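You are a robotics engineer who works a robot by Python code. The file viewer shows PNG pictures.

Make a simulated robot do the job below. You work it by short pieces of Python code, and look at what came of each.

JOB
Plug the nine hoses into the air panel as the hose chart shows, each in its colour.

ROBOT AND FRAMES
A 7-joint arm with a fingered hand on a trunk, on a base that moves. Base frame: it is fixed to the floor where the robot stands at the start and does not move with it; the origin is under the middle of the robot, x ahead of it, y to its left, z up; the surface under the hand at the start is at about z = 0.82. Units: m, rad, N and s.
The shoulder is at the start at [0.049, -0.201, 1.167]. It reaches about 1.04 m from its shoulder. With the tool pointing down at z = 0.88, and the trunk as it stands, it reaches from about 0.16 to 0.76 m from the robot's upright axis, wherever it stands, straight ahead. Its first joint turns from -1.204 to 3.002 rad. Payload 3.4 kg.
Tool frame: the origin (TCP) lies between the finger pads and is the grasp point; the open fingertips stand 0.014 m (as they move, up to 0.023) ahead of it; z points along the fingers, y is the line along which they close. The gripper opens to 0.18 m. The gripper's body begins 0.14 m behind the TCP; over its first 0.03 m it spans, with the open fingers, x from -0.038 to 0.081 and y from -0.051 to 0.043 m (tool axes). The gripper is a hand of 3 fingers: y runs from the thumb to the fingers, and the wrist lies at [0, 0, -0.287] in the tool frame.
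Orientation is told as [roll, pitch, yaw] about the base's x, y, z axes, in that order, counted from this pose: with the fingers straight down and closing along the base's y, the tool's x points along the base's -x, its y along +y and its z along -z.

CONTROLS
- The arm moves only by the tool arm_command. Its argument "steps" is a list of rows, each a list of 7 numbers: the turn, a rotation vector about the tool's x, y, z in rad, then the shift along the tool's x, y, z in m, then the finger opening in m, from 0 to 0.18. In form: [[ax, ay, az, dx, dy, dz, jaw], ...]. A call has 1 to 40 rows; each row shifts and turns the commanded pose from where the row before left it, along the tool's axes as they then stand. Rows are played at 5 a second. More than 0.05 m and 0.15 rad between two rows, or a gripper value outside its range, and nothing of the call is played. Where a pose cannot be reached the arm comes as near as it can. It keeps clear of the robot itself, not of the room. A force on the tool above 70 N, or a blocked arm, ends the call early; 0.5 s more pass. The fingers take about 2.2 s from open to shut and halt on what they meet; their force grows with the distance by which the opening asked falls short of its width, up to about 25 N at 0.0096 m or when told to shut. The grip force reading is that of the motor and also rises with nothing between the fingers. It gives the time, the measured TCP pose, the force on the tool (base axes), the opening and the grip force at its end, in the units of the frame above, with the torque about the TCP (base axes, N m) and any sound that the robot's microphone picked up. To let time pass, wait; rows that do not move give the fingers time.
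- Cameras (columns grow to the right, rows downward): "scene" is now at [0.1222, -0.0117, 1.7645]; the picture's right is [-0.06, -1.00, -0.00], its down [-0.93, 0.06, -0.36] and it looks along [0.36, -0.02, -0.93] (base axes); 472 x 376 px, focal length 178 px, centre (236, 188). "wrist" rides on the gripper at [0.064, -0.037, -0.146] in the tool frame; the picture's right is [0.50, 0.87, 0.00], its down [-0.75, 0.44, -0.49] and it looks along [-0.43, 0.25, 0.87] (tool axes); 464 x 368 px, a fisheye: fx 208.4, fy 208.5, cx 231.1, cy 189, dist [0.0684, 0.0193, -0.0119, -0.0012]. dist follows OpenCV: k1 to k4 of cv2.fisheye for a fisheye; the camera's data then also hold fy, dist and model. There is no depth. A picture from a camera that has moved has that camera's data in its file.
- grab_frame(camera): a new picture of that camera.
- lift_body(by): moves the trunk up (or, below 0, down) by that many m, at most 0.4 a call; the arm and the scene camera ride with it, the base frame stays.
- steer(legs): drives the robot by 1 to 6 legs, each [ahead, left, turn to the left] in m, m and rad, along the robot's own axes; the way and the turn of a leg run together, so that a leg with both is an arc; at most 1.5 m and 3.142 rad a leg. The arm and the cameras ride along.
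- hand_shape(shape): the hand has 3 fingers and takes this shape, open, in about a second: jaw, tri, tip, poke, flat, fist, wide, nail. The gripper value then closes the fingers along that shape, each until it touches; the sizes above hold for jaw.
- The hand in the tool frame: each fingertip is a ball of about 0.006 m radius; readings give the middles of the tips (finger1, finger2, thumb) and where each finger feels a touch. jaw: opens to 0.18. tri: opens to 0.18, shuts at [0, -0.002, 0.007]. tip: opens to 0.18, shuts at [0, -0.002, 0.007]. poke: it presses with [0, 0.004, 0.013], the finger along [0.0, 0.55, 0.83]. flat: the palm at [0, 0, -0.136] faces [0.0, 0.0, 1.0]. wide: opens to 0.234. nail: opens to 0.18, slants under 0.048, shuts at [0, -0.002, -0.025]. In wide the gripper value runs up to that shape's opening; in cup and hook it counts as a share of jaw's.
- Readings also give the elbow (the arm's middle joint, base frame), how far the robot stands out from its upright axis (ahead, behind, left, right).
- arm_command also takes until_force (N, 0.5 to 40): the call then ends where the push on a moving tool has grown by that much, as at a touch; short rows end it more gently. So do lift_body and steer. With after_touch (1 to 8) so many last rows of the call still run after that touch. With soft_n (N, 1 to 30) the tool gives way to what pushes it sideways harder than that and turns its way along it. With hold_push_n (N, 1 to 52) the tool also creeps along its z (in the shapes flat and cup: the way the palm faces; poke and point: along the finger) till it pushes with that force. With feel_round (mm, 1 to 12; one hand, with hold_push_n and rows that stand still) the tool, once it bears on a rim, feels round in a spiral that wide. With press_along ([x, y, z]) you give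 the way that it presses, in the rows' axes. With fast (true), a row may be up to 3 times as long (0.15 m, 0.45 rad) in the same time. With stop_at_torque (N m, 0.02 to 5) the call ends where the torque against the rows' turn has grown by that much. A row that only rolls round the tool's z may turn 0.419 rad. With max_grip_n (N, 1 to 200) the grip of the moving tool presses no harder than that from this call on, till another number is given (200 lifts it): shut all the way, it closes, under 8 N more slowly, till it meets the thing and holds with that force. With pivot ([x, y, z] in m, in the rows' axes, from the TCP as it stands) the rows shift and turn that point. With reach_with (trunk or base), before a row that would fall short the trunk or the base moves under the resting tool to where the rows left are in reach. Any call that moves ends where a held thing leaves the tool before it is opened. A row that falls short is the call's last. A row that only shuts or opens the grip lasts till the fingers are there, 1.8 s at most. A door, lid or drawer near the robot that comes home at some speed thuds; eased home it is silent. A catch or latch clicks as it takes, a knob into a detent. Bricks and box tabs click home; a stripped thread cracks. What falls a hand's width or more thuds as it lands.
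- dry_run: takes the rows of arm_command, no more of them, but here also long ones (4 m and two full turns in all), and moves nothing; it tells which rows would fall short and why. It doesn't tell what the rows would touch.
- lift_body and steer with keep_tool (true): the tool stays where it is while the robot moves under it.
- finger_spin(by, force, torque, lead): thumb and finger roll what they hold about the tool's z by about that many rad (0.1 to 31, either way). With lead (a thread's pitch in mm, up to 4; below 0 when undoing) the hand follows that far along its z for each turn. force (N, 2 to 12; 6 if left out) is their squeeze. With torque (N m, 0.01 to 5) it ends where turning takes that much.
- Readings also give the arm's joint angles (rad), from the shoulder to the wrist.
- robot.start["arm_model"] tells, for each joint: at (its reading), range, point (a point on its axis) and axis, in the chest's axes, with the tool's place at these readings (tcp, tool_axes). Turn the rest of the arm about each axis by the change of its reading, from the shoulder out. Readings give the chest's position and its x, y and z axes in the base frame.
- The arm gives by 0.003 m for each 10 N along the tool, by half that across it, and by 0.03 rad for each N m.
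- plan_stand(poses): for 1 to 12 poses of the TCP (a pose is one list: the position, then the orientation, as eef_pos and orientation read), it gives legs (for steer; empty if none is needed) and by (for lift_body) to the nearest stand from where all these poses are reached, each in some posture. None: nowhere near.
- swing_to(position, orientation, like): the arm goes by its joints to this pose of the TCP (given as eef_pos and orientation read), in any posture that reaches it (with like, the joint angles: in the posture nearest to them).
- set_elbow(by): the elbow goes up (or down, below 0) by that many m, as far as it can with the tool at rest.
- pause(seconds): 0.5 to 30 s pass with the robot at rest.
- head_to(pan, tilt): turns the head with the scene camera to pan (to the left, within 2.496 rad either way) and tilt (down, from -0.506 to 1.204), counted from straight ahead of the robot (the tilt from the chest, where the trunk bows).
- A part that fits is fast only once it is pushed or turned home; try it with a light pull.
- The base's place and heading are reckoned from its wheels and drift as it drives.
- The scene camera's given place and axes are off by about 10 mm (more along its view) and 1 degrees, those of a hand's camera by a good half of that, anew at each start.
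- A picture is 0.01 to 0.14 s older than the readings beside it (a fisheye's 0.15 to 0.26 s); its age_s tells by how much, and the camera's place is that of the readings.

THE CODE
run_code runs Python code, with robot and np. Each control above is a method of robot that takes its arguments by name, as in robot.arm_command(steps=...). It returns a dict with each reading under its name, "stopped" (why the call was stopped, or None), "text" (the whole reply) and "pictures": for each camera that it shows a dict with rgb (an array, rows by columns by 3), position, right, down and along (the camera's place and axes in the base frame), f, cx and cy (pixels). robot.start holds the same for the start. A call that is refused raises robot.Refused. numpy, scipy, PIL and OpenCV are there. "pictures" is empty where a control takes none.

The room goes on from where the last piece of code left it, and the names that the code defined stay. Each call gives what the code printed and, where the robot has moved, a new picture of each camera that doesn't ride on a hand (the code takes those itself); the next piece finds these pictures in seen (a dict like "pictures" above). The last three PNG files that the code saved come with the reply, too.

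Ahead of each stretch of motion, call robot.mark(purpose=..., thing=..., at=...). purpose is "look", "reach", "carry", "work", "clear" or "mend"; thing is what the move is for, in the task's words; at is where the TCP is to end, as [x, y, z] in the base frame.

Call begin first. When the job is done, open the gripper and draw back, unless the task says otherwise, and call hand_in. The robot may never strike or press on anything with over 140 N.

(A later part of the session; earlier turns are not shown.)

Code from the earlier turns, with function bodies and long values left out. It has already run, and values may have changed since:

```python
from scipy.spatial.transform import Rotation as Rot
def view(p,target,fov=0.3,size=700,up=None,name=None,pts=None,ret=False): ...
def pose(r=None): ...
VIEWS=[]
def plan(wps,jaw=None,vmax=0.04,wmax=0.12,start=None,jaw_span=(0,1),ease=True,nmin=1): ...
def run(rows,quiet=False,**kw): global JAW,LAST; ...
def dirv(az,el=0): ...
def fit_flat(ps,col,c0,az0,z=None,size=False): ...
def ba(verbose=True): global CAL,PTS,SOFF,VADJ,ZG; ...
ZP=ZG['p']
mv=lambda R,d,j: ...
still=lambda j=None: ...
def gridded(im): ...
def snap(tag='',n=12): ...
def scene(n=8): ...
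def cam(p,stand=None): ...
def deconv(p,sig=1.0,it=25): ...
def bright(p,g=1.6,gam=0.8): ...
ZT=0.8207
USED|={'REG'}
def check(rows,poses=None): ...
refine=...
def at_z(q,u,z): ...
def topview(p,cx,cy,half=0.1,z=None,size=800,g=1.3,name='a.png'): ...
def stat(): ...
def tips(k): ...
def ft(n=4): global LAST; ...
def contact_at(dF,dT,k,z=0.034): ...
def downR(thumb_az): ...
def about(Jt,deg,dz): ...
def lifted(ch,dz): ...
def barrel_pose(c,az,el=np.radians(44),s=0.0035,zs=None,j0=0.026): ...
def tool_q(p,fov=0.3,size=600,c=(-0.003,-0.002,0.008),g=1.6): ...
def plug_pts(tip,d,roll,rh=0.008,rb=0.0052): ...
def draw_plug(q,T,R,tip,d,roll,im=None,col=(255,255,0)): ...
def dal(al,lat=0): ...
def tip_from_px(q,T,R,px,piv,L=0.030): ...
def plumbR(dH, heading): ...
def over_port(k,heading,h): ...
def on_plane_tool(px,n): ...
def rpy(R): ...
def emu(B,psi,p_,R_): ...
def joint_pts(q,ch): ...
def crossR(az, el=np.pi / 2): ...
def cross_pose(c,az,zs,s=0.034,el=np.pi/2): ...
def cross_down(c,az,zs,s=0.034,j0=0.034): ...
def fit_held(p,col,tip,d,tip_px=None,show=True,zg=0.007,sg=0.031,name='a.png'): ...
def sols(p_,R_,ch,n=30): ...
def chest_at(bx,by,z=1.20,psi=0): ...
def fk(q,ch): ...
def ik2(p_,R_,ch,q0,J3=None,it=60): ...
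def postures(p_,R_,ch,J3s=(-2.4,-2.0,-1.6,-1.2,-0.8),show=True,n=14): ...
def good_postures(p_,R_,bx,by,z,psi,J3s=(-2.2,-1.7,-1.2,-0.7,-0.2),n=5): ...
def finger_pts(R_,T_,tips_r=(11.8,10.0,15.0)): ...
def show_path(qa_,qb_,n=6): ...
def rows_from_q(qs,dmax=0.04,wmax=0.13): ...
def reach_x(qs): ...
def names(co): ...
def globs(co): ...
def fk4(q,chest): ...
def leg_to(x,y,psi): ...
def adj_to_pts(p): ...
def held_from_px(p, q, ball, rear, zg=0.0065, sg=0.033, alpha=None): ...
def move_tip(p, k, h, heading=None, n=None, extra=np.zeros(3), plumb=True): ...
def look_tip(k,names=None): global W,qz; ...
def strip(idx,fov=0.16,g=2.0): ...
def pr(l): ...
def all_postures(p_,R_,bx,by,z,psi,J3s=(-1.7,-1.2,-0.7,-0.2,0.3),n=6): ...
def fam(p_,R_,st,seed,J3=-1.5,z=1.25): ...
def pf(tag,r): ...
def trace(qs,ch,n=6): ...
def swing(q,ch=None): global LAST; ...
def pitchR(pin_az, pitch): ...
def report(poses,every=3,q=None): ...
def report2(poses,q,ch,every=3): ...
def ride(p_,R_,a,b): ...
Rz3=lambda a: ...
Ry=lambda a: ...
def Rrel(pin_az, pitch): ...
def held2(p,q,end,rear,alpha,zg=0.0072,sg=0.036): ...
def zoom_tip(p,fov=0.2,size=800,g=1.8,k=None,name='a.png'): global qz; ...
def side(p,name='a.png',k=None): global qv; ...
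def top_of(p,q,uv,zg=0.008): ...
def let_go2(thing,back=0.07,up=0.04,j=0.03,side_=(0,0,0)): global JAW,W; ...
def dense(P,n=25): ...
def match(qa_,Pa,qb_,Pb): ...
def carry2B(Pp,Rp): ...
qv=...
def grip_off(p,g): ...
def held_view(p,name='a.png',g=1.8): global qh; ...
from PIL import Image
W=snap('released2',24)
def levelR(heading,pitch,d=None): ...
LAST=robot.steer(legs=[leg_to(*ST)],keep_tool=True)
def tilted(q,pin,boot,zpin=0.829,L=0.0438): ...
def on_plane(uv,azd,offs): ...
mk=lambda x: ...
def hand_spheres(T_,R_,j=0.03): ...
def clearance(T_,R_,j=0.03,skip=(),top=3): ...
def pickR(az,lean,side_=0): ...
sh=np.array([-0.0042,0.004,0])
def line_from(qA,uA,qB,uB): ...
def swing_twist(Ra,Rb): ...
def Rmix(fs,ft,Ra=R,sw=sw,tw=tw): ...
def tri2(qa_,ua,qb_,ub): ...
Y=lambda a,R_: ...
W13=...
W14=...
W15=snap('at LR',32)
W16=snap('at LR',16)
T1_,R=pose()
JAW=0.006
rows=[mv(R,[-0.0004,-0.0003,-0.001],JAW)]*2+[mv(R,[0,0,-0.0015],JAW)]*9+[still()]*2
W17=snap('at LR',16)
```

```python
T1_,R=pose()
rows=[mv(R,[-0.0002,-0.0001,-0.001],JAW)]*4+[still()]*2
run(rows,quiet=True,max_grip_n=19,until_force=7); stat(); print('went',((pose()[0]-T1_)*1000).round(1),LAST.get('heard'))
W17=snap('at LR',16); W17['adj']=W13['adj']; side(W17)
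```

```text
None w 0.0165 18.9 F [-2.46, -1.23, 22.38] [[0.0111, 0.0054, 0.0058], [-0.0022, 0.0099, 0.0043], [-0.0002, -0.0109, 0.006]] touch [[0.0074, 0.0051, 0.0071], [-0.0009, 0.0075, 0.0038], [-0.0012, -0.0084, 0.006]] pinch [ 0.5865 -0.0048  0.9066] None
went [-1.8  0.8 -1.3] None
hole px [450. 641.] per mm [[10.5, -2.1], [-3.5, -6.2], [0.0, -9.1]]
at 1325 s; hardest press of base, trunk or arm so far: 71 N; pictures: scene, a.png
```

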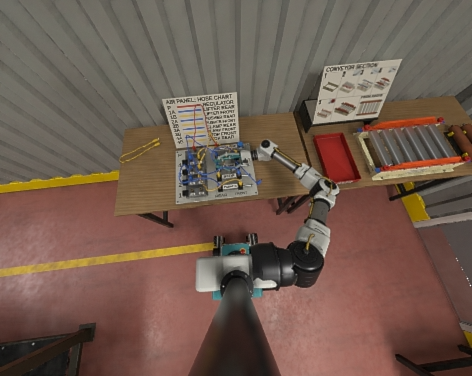

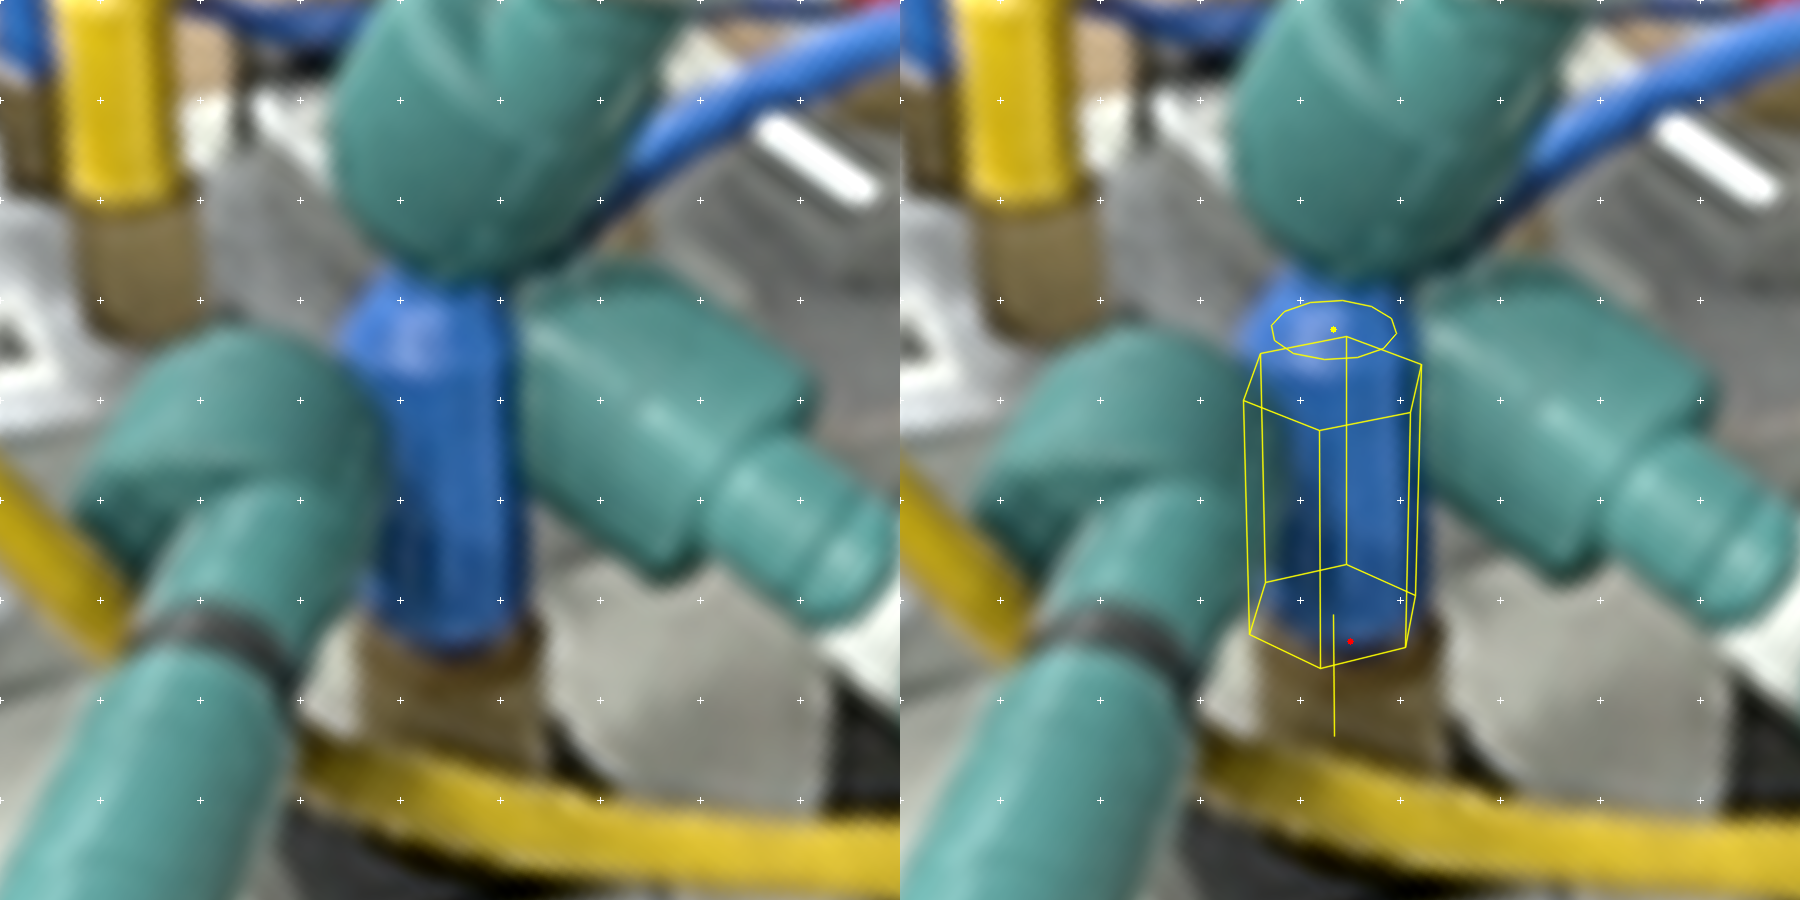

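```python
print(LAST['wrist_torque'],LAST.get('mean force'),LAST['contact_force'])
grip_off(W17,[-0.001,-0.0005,0.005]); top_of(W17,qv,(430,290),zg=0.003)
W17=snap('at LR',32); W17['adj']=W13['adj']; zoom_tip(W17,g=2.4,fov=0.26)
Image.fromarray(np.clip(bright(W17,1.3)['rgb'],0,255).astype(np.uint8)).resize((1160,920),Image.BICUBIC).save('b.png')
# the same look at the seated PF plug for comparison
v=VIEWS[449]; q_=view(bright(deconv(cam(v),1.0,15),2.0),np.array(PTS['PF'])-sh+[0,0,0.008],fov=0.26,size=800,up=[0,0,1],ret=True); Image.fromarray(gridded(q_['rgb'])).save('c.png'); print(np.round(q_['along'],2))
```

```text
[0.11, 0.14, -0.02] [-2.46, -1.23, 22.38] [-3.2, -1.2, 22.8]
grip-port [ 0.2  1.5 25.2]
top in hand [8.3 0.7 3. ] top-port [-1.2  1.5 34.7]
hole px [400. 506.] per mm [[15.2, -3.0], [-5.0, -9.0], [0.0, -13.0]] ray [ 0.26  0.79 -0.56]
[ 0.97  0.03 -0.26]
at 1325 s; hardest press of base, trunk or arm so far: 71 N; pictures: a.png, b.png, c.png
```

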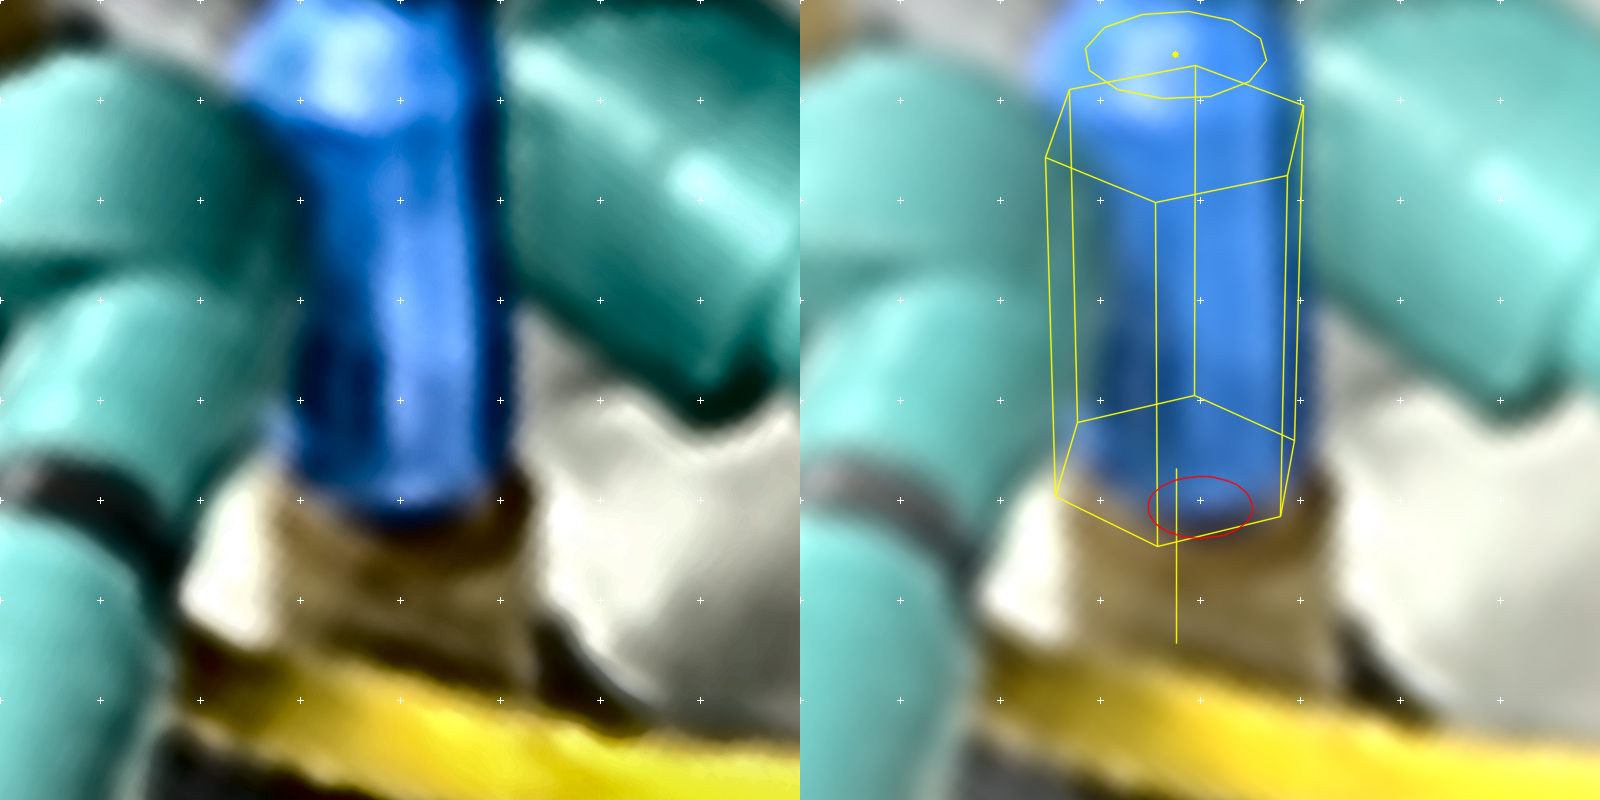

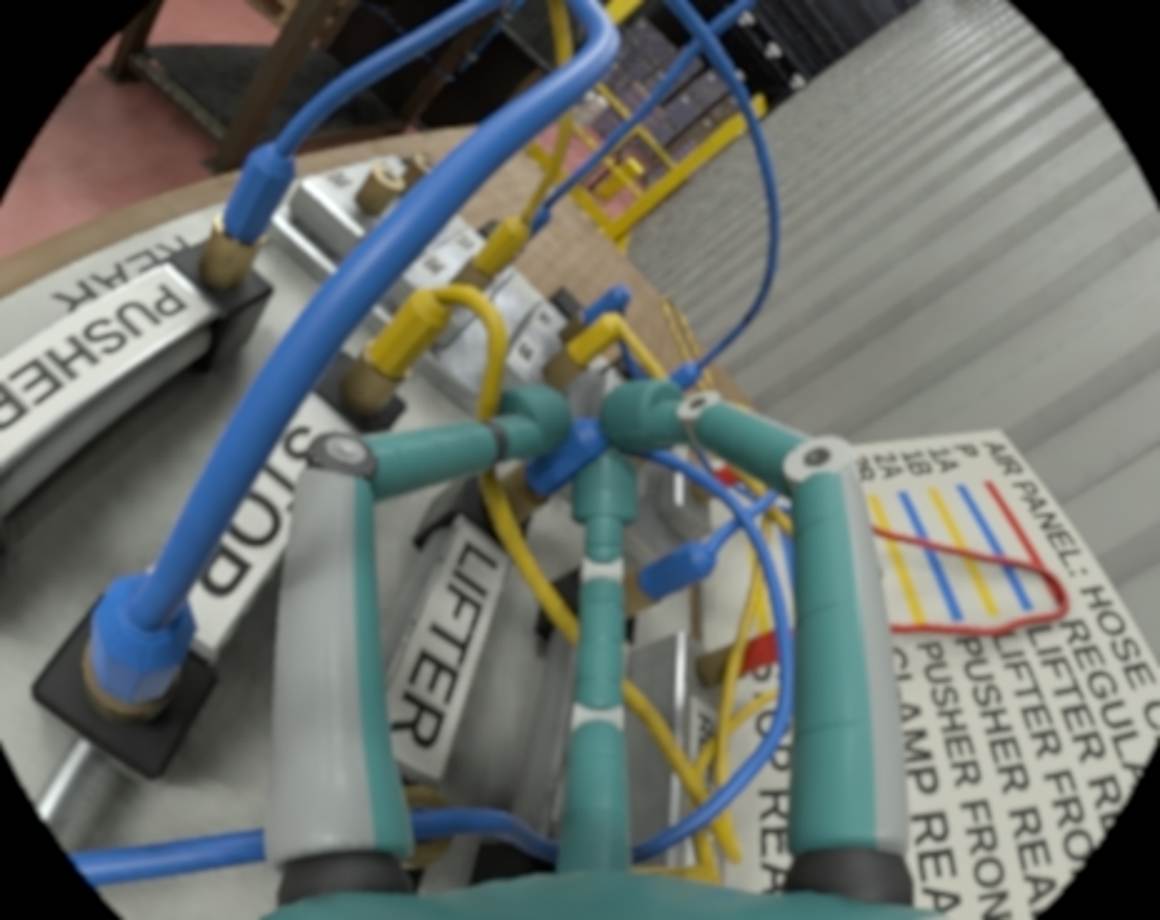

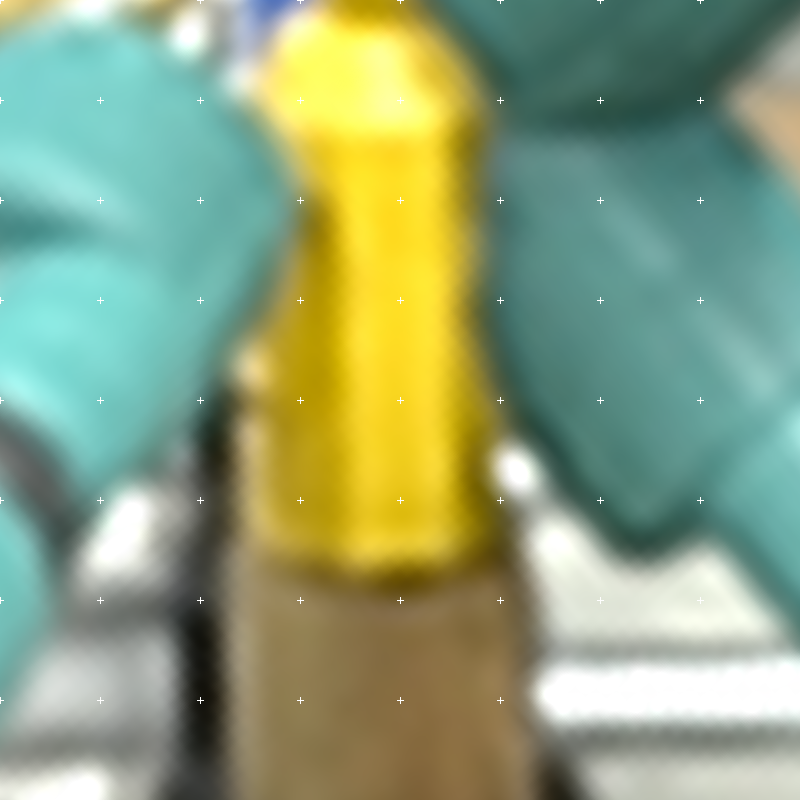

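```python
T1_,R=pose()
rows=[mv(R,[0.0004,-0.0007,0.0],JAW)]*4+[still()]*2
run(rows,quiet=True); stat(); print('went',((pose()[0]-T1_)*1000).round(1),LAST.get('heard'),LAST['wrist_torque'])
W18=snap('at LR',16); W18['adj']=W13['adj']; side(W18)
```

```text
None w 0.0165 18.9 F [-4.05, 1.18, 16.17] [[0.0101, 0.006, 0.0058], [-0.0034, 0.0094, 0.0048], [-0.0004, -0.0112, 0.0056]] touch [[0.0073, 0.0049, 0.0061], [-0.0018, 0.0074, 0.0034], [-0.0007, -0.0096, 0.0064]] pinch [ 0.5873 -0.0059  0.904 ] snap
went [ 0.8 -1.1 -2.5] snap [0.11, 0.15, -0.02]
hole px [450. 643.] per mm [[10.6, -2.0], [-3.4, -6.1], [0.0, -9.2]]
at 1327 s; hardest press of base, trunk or arm so far: 71 N; pictures: scene, a.png
```

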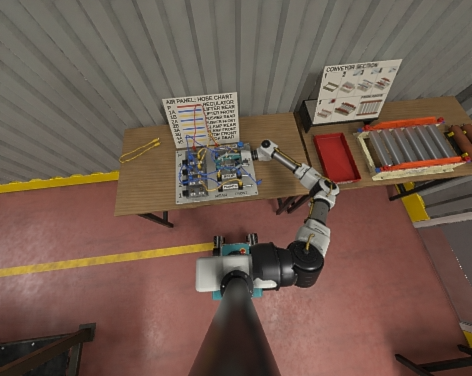

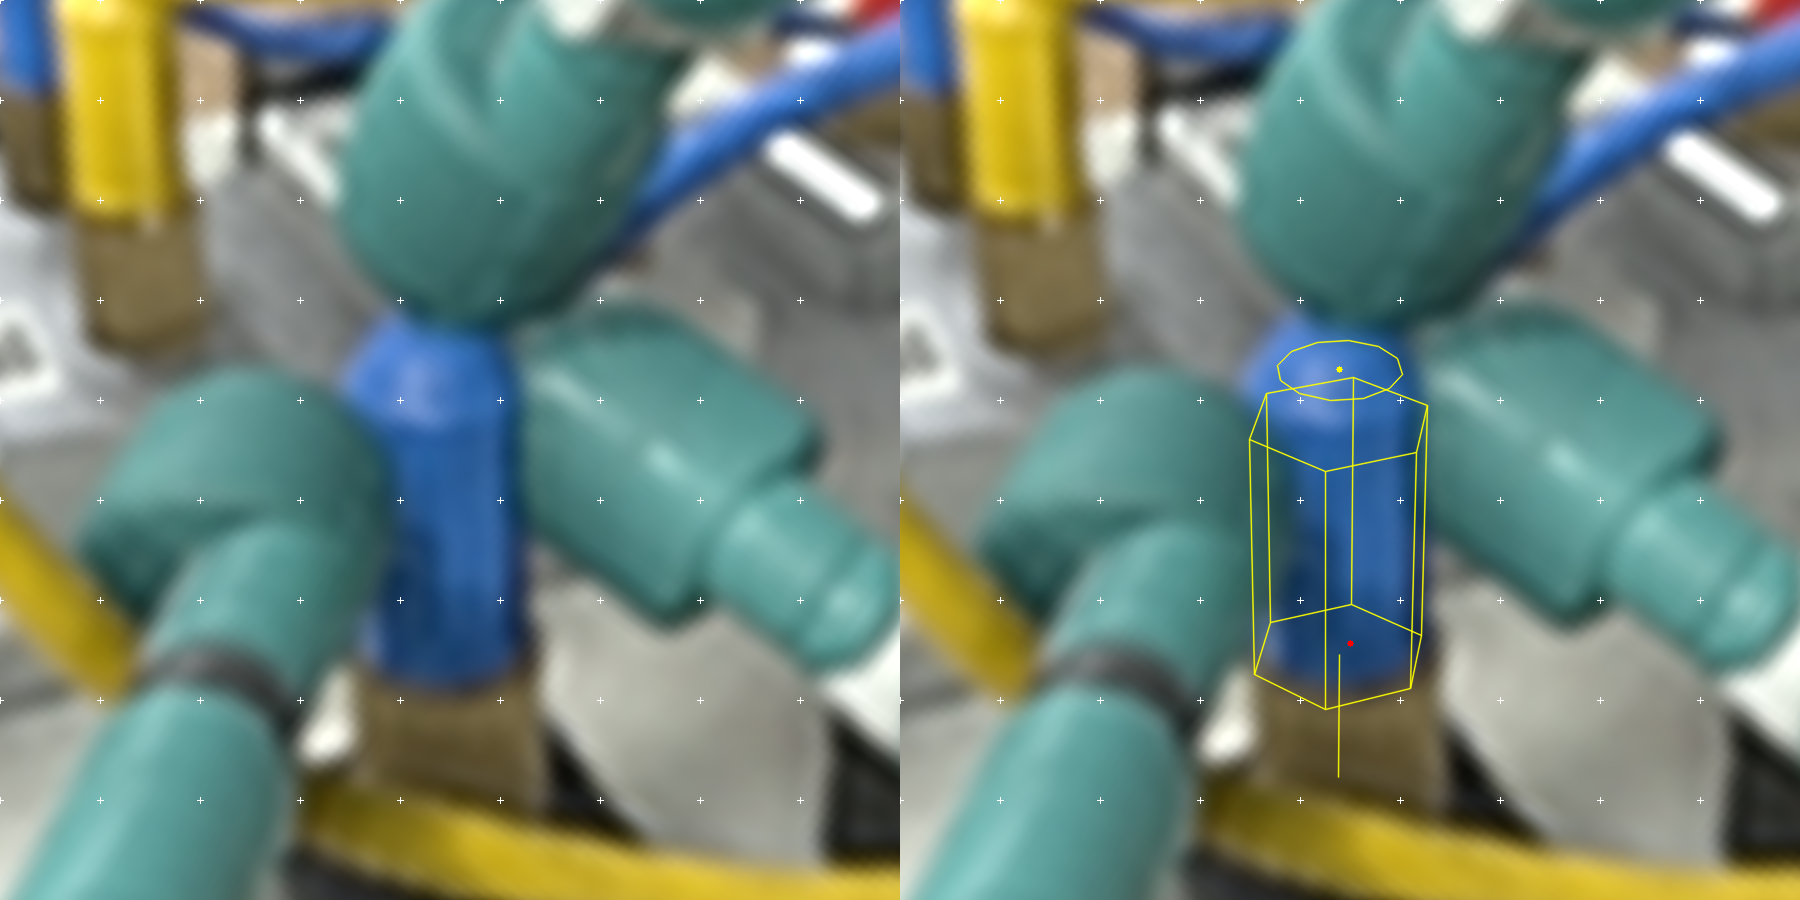

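```python
USED.add('LR') if isinstance(USED,set) else USED.append('LR')
let_go2('blue hose plug in LIFTER REAR',back=0.085,up=0.085,j=0.028)
Image.fromarray(np.clip(bright(W,1.3)['rgb'],0,255).astype(np.uint8)).resize((1160,920),Image.BICUBIC).save('b.png')
S=scene(12)
qs_=view(bright(cam(S),1.3),[0.60,-0.2,0.9],fov=0.6,size=1000,ret=True)
Image.fromarray(gridded(qs_['rgb'])).save('a.png'); print(LAST['joint angles'])
```

```text
12 every row is in reach
None w 0.0276 0.1 F [-0.07, 1.41, -1.08] [[0.0171, 0.0098, 0.0069], [-0.018, 0.0097, 0.0065], [-0.0002, -0.0204, 0.0074]] touch None pinch [ 0.593  -0.0982  0.9952] None
ports ['1B', 'LF'] adj [ 1.2  0.7 -0.2 -0.2 -1.3 -1.1] rms px 0.13
[1.082, 0.841, -1.105, 1.576, 2.489, -1.019, -0.061]
at 1330 s; hardest press of base, trunk or arm so far: 71 N; pictures: scene, b.png, a.png
```

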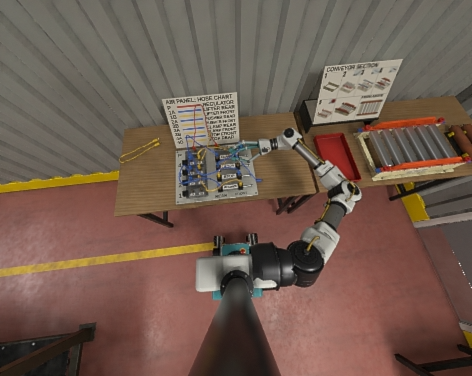

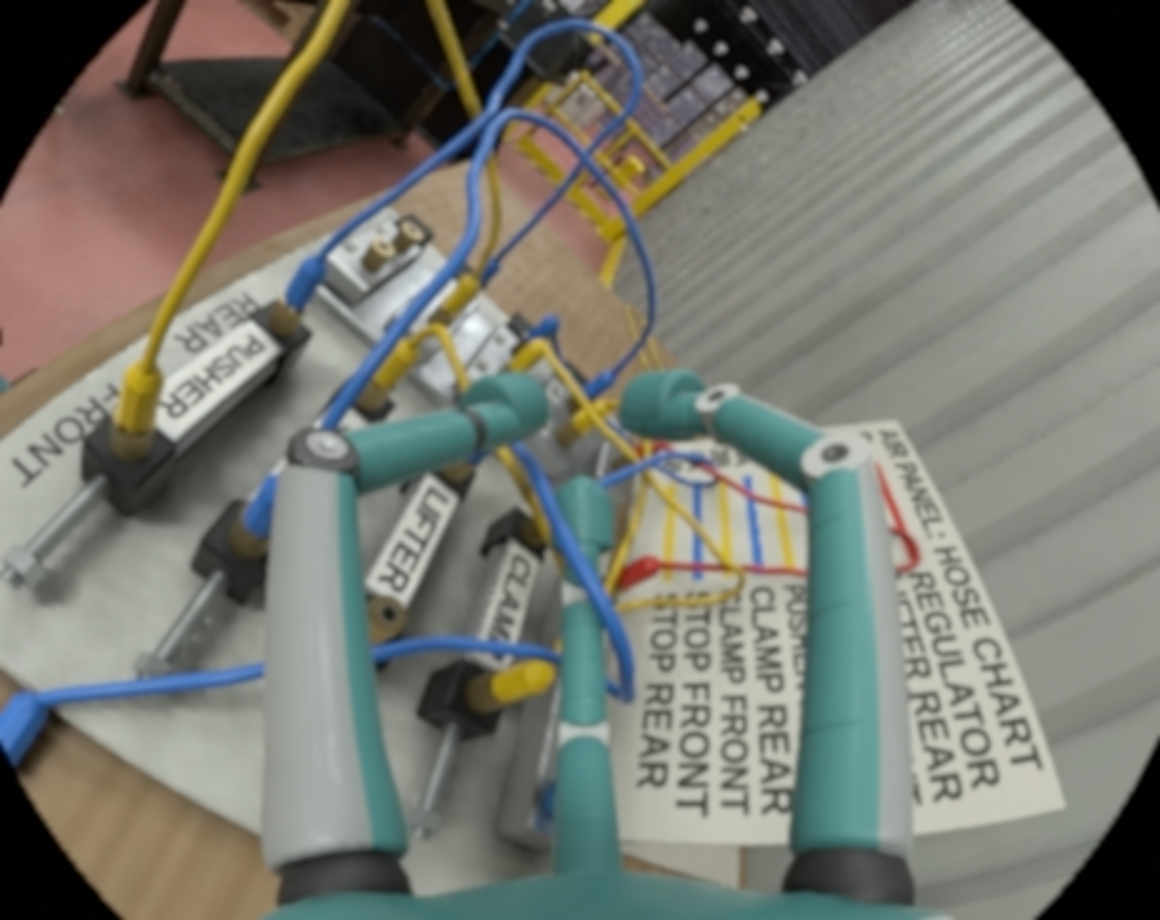

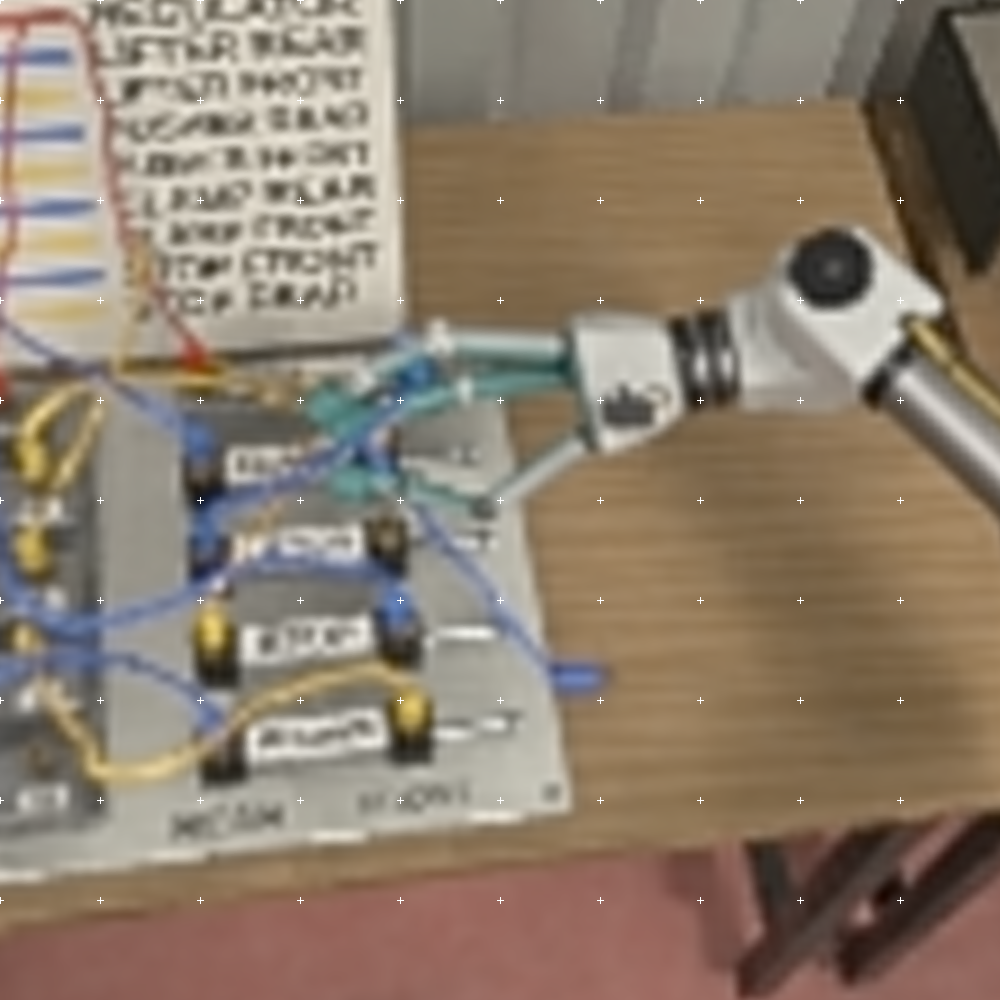

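```python
T,R=pose()
Rd=crossR(np.radians(-88))
from scipy.spatial.transform import Slerp
sl=Slerp([0,1],Rot.from_matrix([R,Rd]))
robot.mark(purpose='reach',thing='blue hose plug for valve port 1A',at=[0.50,-0.27,0.835])
rows,poses=plan([(np.array([0.595,-0.105,0.995]),sl(0.5).as_matrix()),(np.array([0.59,-0.12,1.0]),Rd)],jaw=0.05,vmax=0.02,wmax=0.12)
report(poses)
if check(rows,poses):
    run(rows+[still(0.05)]*2,quiet=True); stat(); print(LAST['joint angles'])
    W=snap('pitched',8)
    Image.fromarray(np.clip(bright(W,1.3)['rgb'],0,255).astype(np.uint8)).resize((1160,920),Image.BICUBIC).save('b.png')
```

```text
0 tcp [0.59, -0.1, 1.0] q [1.05, 0.84, -1.04, 1.6, 2.4, -1.04, 0.02] e0.000 el [0.29, -0.56, 1.11] fe [0.58, -0.35, 1.18] w [0.61, -0.33, 1.06]
3 tcp [0.59, -0.1, 1.0] q [1.15, 0.85, -1.09, 1.78, 2.04, -1.04, 0.45] e0.000 el [0.3, -0.56, 1.14] fe [0.53, -0.3, 1.22] w [0.6, -0.3, 1.12]
6 tcp [0.6, -0.1, 1.0] q [1.32, 0.79, -1.21, 1.87, 1.76, -1.19, 0.83] e0.000 el [0.33, -0.54, 1.17] fe [0.5, -0.24, 1.26] w [0.59, -0.25, 1.18]
9 tcp [0.59, -0.11, 1.0] q [1.49, 0.66, -1.36, 1.86, 1.64, -1.41, 1.09] e0.000 el [0.37, -0.5, 1.22] fe [0.49, -0.17, 1.28] w [0.59, -0.19, 1.22]
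12 tcp [0.59, -0.12, 1.0] q [1.66, 0.5, -1.54, 1.78, 1.64, -1.58, 1.25] e0.000 el [0.4, -0.44, 1.27] fe [0.48, -0.1, 1.29] w [0.59, -0.13, 1.23]
13 tcp [0.59, -0.12, 1.0] q [1.7, 0.48, -1.58, 1.77, 1.66, -1.59, 1.26] e0.000 el [0.4, -0.44, 1.28] fe [0.48, -0.09, 1.29] w [0.59, -0.12, 1.23]
14 every row is in reach | model: end [ 1.7   0.48 -1.58  1.77  1.66 -1.59  1.26] err 0.0000
None w 0.0489 0.1 F [-0.2, -0.33, 0.24] [[0.0265, 0.016, 0.0076], [-0.0269, 0.0161, 0.007], [0.0007, -0.0325, 0.0076]] touch None pinch [ 0.5906 -0.1229  0.994 ] None
[1.812, 0.466, -1.723, 1.78, 1.731, -1.475, 1.267]
at 1333 s; hardest press of base, trunk or arm so far: 71 N; pictures: scene, b.png
```

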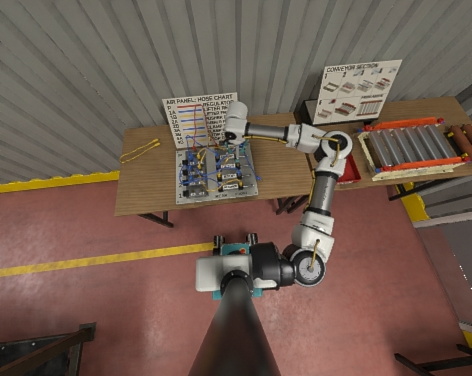

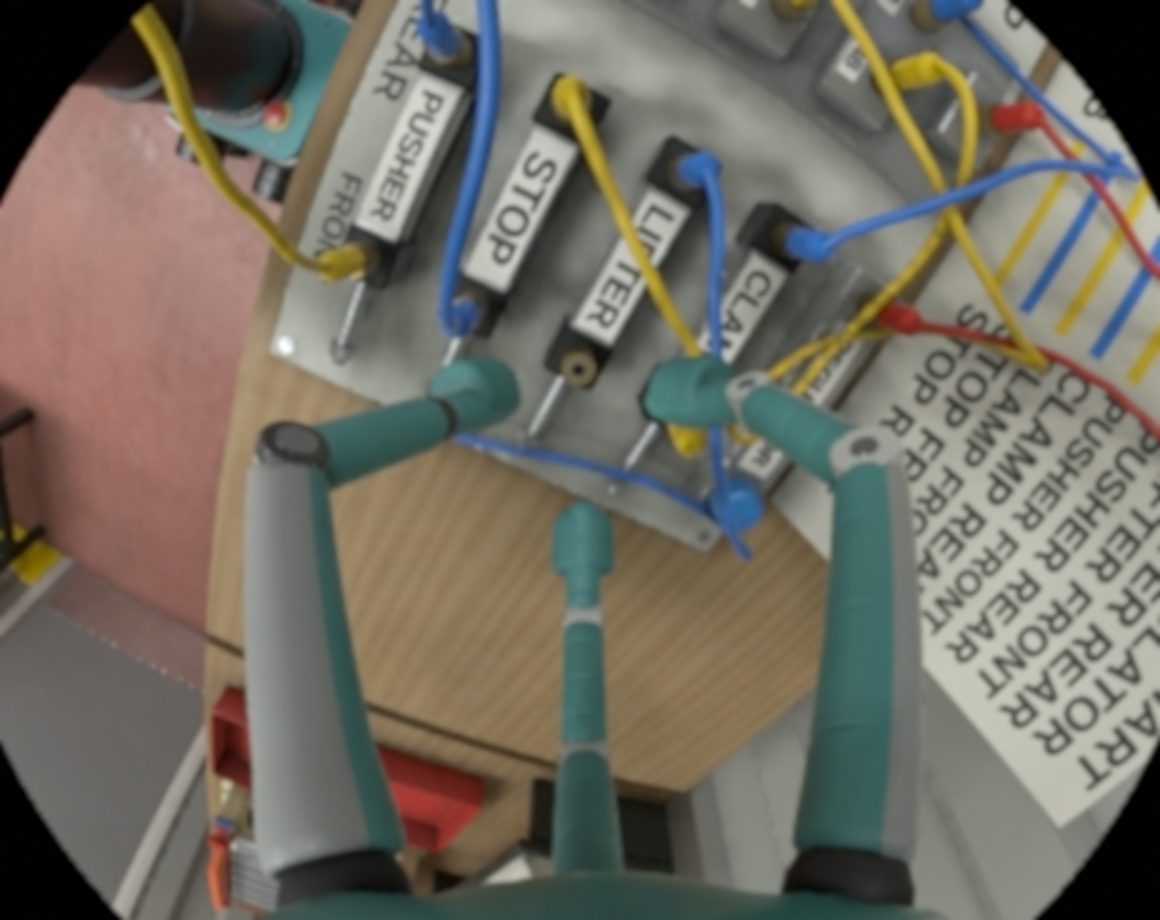

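```python
S=scene(24)
qs_=view(bright(deconv(cam(S),0.8,12),1.3),[0.56,-0.22,0.86],fov=0.4,size=1000,ret=True)
Image.fromarray(gridded(qs_['rgb'])).save('a.png')
topview(S,0.55,-0.25,half=0.12,z=ZT+0.008,name='b.png')
```

```text
at 1333 s; hardest press of base, trunk or arm so far: 71 N; pictures: a.png, b.png
```

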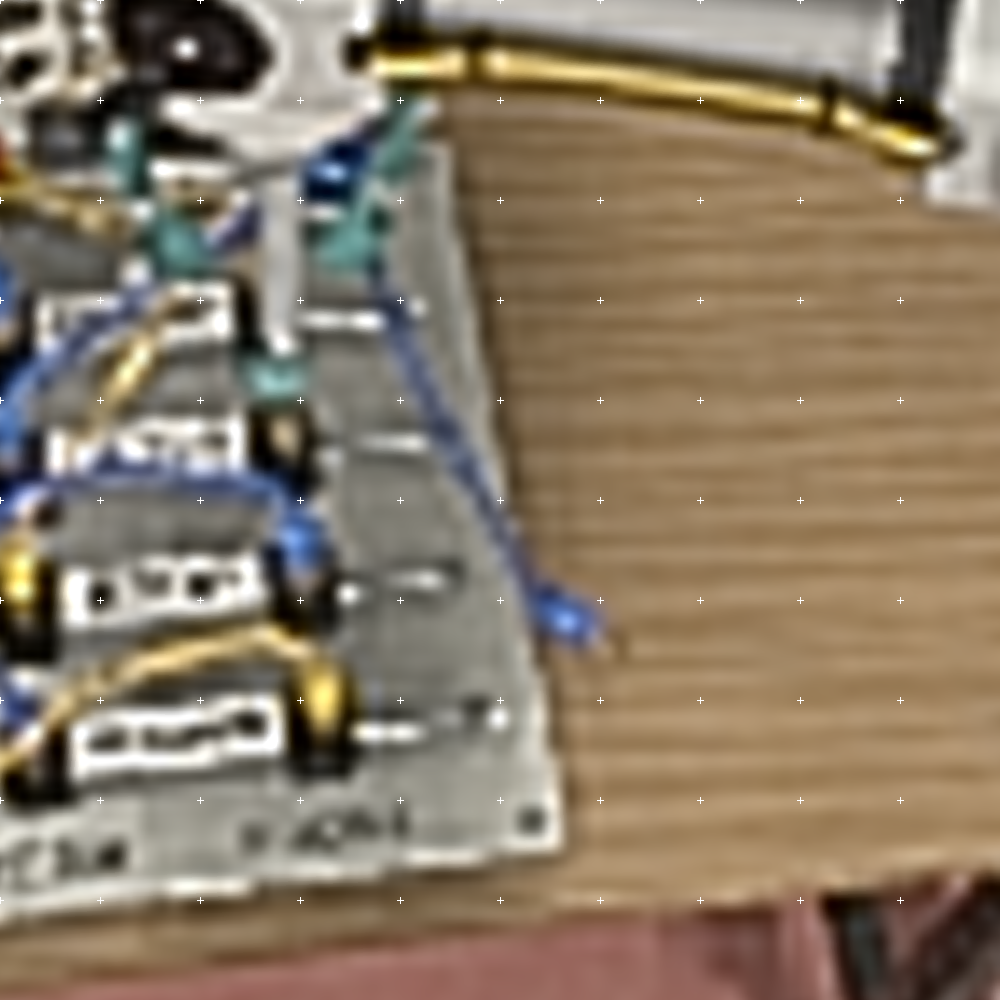

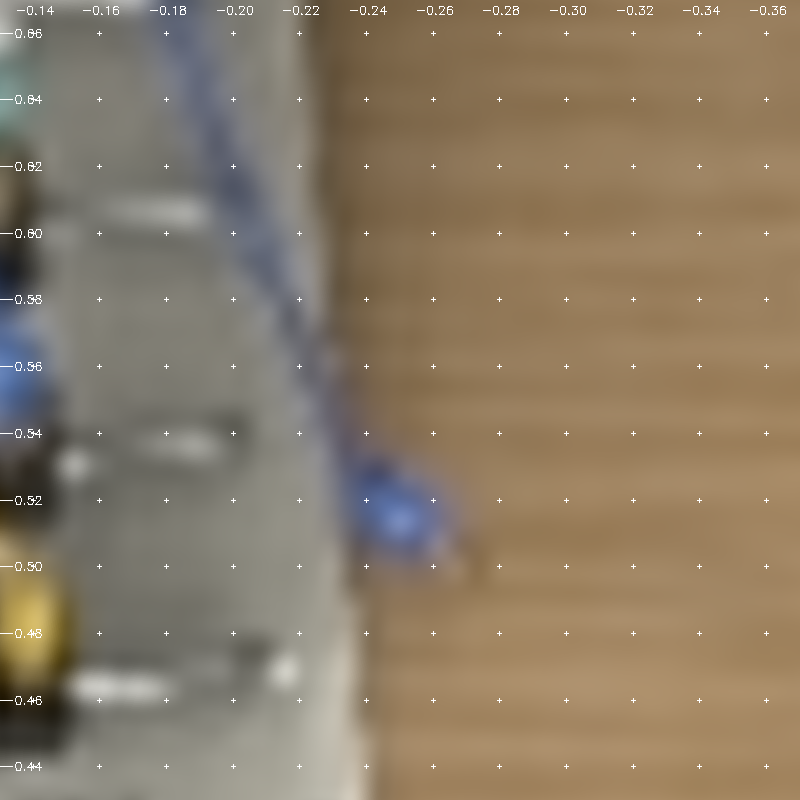

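```python
c2=np.array([0.513,-0.251]); az2=np.radians(-120)
P,Rg=cross_pose(c2,az2,ZT,s=0.033)
rows,poses=plan([(np.array([0.545,-0.20,1.0]),crossR(np.radians(-105))),(P+[0,-0.005,0.085],Rg)],jaw=0.034,vmax=0.03)
report(poses)
if check(rows,poses):
    run(rows+[still(0.034)]*2,quiet=True); stat(); print(LAST['joint angles'])
    W=snap('over B2',16); refine(W,['LF'],search=0.004)
    qw=view(bright(deconv(cam(W),0.9,15),1.5),[c2[0],c2[1],0.83],fov=0.55,size=1000,up=[1,0,0],ret=True)
    Image.fromarray(gridded(qw['rgb'])).save('a.png')
    Image.fromarray(np.clip(bright(W,1.3)['rgb'],0,255).astype(np.uint8)).resize((1160,920),Image.BICUBIC).save('b.png')
```

```text
0 tcp [0.59, -0.13, 1.0] q [1.8, 0.5, -1.72, 1.8, 1.73, -1.48, 1.28] e0.000 el [0.39, -0.44, 1.31] fe [0.48, -0.1, 1.29] w [0.59, -0.13, 1.23]
3 tcp [0.55, -0.19, 1.0] q [1.82, 0.69, -1.72, 1.99, 1.72, -1.49, 1.52] e0.000 el [0.36, -0.51, 1.31] fe [0.44, -0.16, 1.29] w [0.55, -0.19, 1.23]
6 tcp [0.52, -0.24, 0.95] q [1.73, 0.84, -1.76, 2.11, 1.6, -1.45, 1.73] e0.000 el [0.32, -0.55, 1.28] fe [0.42, -0.21, 1.24] w [0.52, -0.24, 1.18]
8 tcp [0.52, -0.25, 0.92] q [1.66, 0.87, -1.76, 2.12, 1.53, -1.43, 1.78] e0.000 el [0.32, -0.56, 1.26] fe [0.41, -0.22, 1.21] w [0.52, -0.25, 1.15]
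9 every row is in reach | model: end [ 1.66  0.87 -1.76  2.12  1.53 -1.43  1.78] err 0.0000
None w 0.0345 0.0 F [-0.17, 0.4, -0.45] [[0.0208, 0.0116, 0.0063], [-0.0203, 0.0118, 0.0077], [0.0002, -0.0228, 0.0063]] touch None pinch [ 0.5182 -0.255   0.9137] None
[1.745, 0.838, -1.859, 2.124, 1.56, -1.372, 1.798]
ports ['LF'] adj [ 0.7  0.8  0.4  0.7 -0.7  0.1] rms px 0.06
at 1335 s; hardest press of base, trunk or arm so far: 71 N; pictures: scene, a.png, b.png
```

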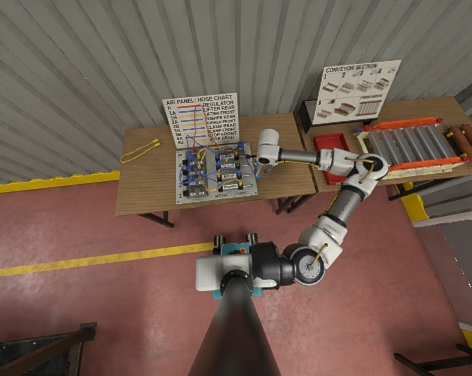

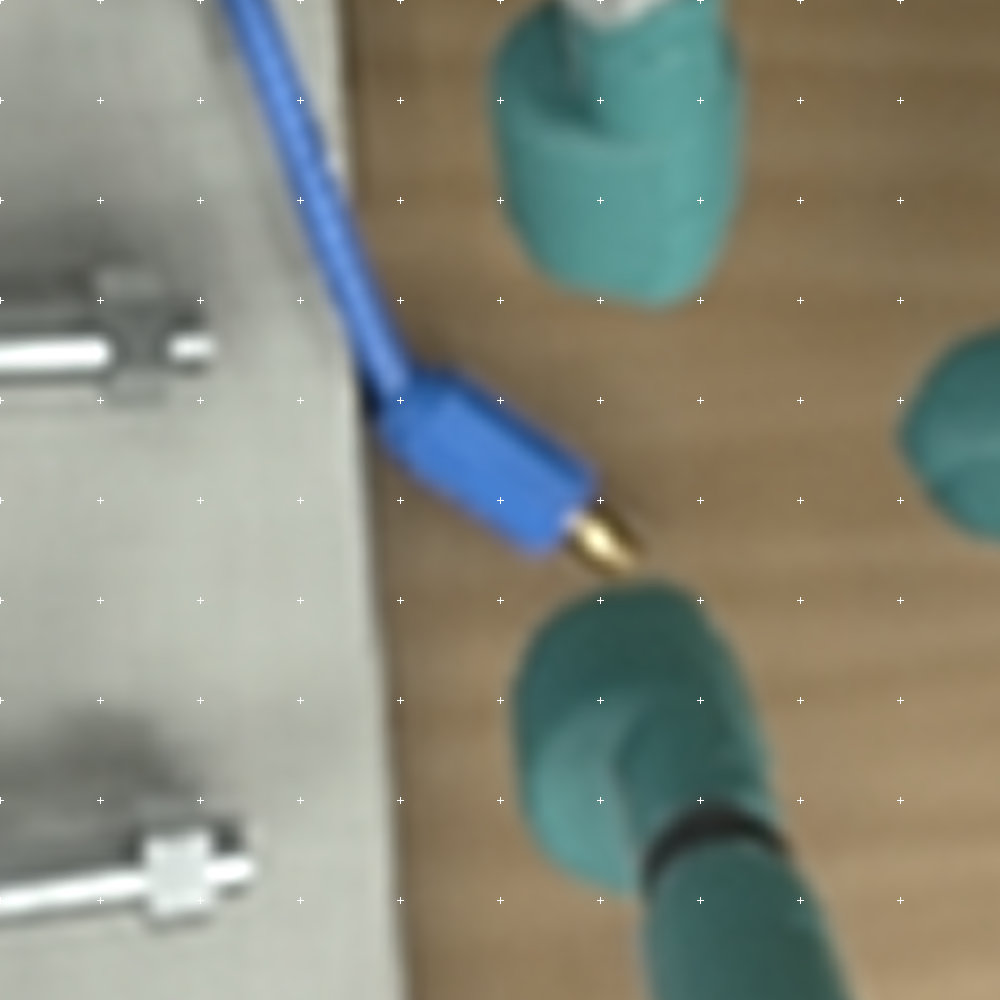

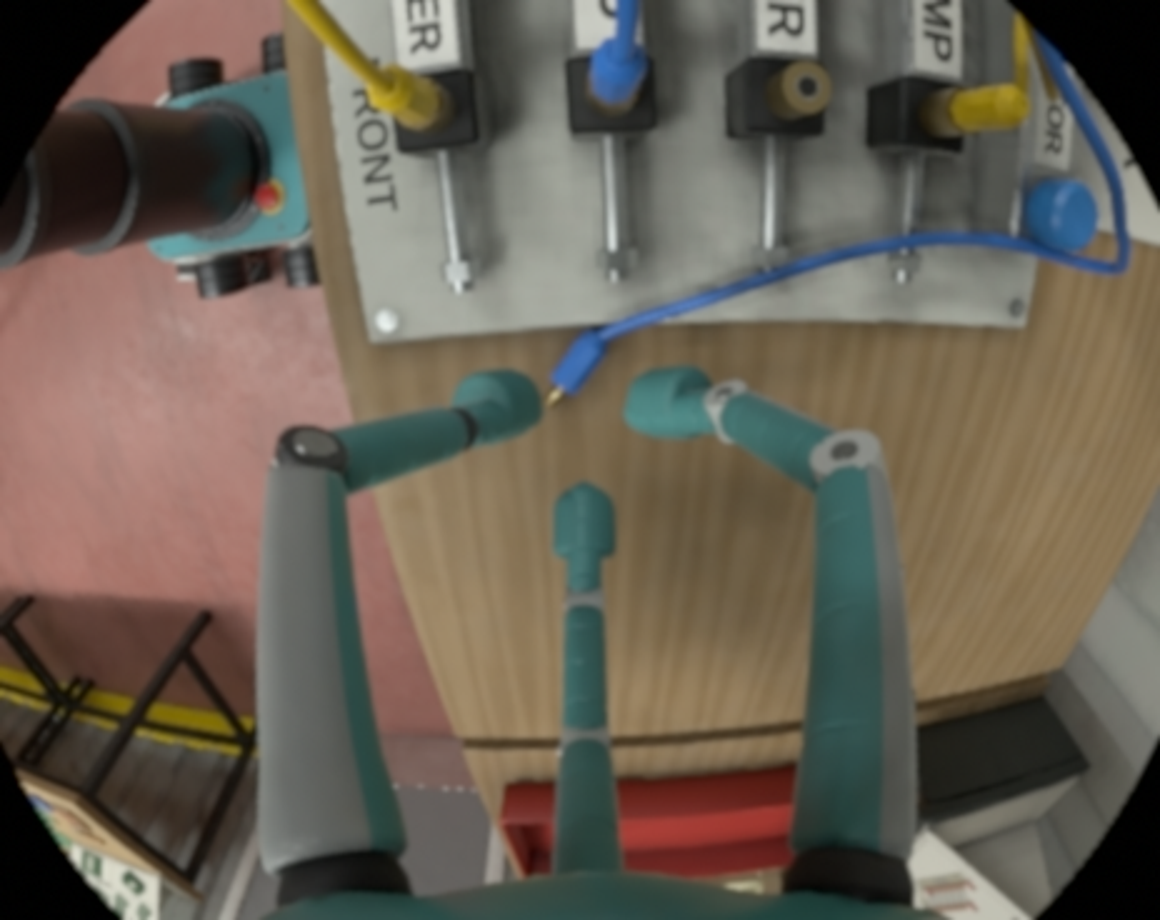

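```python
x,cost=fit_flat([cam(W)],'b',c2,az2); print(x[:2].round(4),np.degrees(x[2]).round(1),round(cost,1))
print('pin',at_z(qw,np.array([628,562.]),ZP).round(4),'boot',at_z(qw,np.array([395,398.]),ZP).round(4))
e1,e2=at_z(qw,np.array([338,20.]),0.827),at_z(qw,np.array([408,990.]),0.827); print('edge',e1.round(4),e2.round(4))
c2=x[:2]; az2=x[2]; g2=c2+dirv(az2)[:2]*(0.0285-0.033); print('grip',g2.round(4))
n_=np.cross([0,0,1.0],e2-e1)[:2]; n_/=np.linalg.norm(n_); print(n_,'grip from edge',(g2-e1[:2])@n_)
for azh in (0,10,20):
    for r_ in (0.0155,0.022):
        th=g2+dirv(az2+np.radians(azh-90))[:2]*(r_-0.003); print(azh,r_,'thumb centre from edge',round((th-e1[:2])@n_*1000,1))
```

```text
[ 0.5196 -0.2491] -129.5 18.1
pin [ 0.5035 -0.2718  0.8277] boot [ 0.5277 -0.2359  0.8277]
edge [ 0.581  -0.2279  0.827 ] [ 0.4418 -0.2379  0.827 ]
grip [ 0.5224 -0.2456]
[ 0.0717252  -0.99742443] grip from edge 0.013455696110788055
0 0.0155 thumb centre from edge 4.8
0 0.022 thumb centre from edge 0.3
10 0.0155 thumb centre from edge 6.5
10 0.022 thumb centre from edge 2.9
20 0.0155 thumb centre from edge 8.4
20 0.022 thumb centre from edge 5.8
at 1335 s; hardest press of base, trunk or arm so far: 71 N; pictures: none, as the robot has not moved
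```

```python
azp=np.radians(-126.5); cp=np.array([0.5187,-0.2495])
P,Rg=cross_pose(cp,azp,ZT,s=0.032); nrm=dirv(azp+np.pi/2); print(P.round(4),nrm.round(2))
Pa=P+nrm*0.003+[0,0,0.0075]; Pb=Pa+nrm*0.018+dirv(azp)*0.003
rows,poses=plan([(Pa+[0,0,0.02],Rg),(Pa,Rg)],jaw=0.034,vmax=0.02)
r2,_=plan([(Pb,Rg)],jaw=0.034,vmax=0.005,start=(Pa,Rg))
if check(rows+r2):
    run(rows+r2+[still(0.034)]*2,quiet=True,until_force=4); stat()
    W=snap('swept B2',16); refine(W,['LF'],search=0.004)
    qw=view(bright(deconv(cam(W),0.9,15),1.5),Pb*[1,1,0]+[0,0,0.83],fov=0.5,size=1000,up=[1,0,0],ret=True)
    Image.fromarray(gridded(qw['rgb'])).save('a.png')
```

```text
[ 0.5244 -0.2494  0.8352] [ 0.8  -0.59  0.  ]
12 every row is in reach
None w 0.0345 0.0 F [-0.1, -0.33, 0.2] [[0.0208, 0.0116, 0.0063], [-0.0203, 0.0118, 0.0077], [0.0002, -0.0248, 0.0064]] touch None pinch [ 0.5371 -0.2659  0.8371] None
no ports
at 1340 s; hardest press of base, trunk or arm so far: 71 N; pictures: scene, a.png
```

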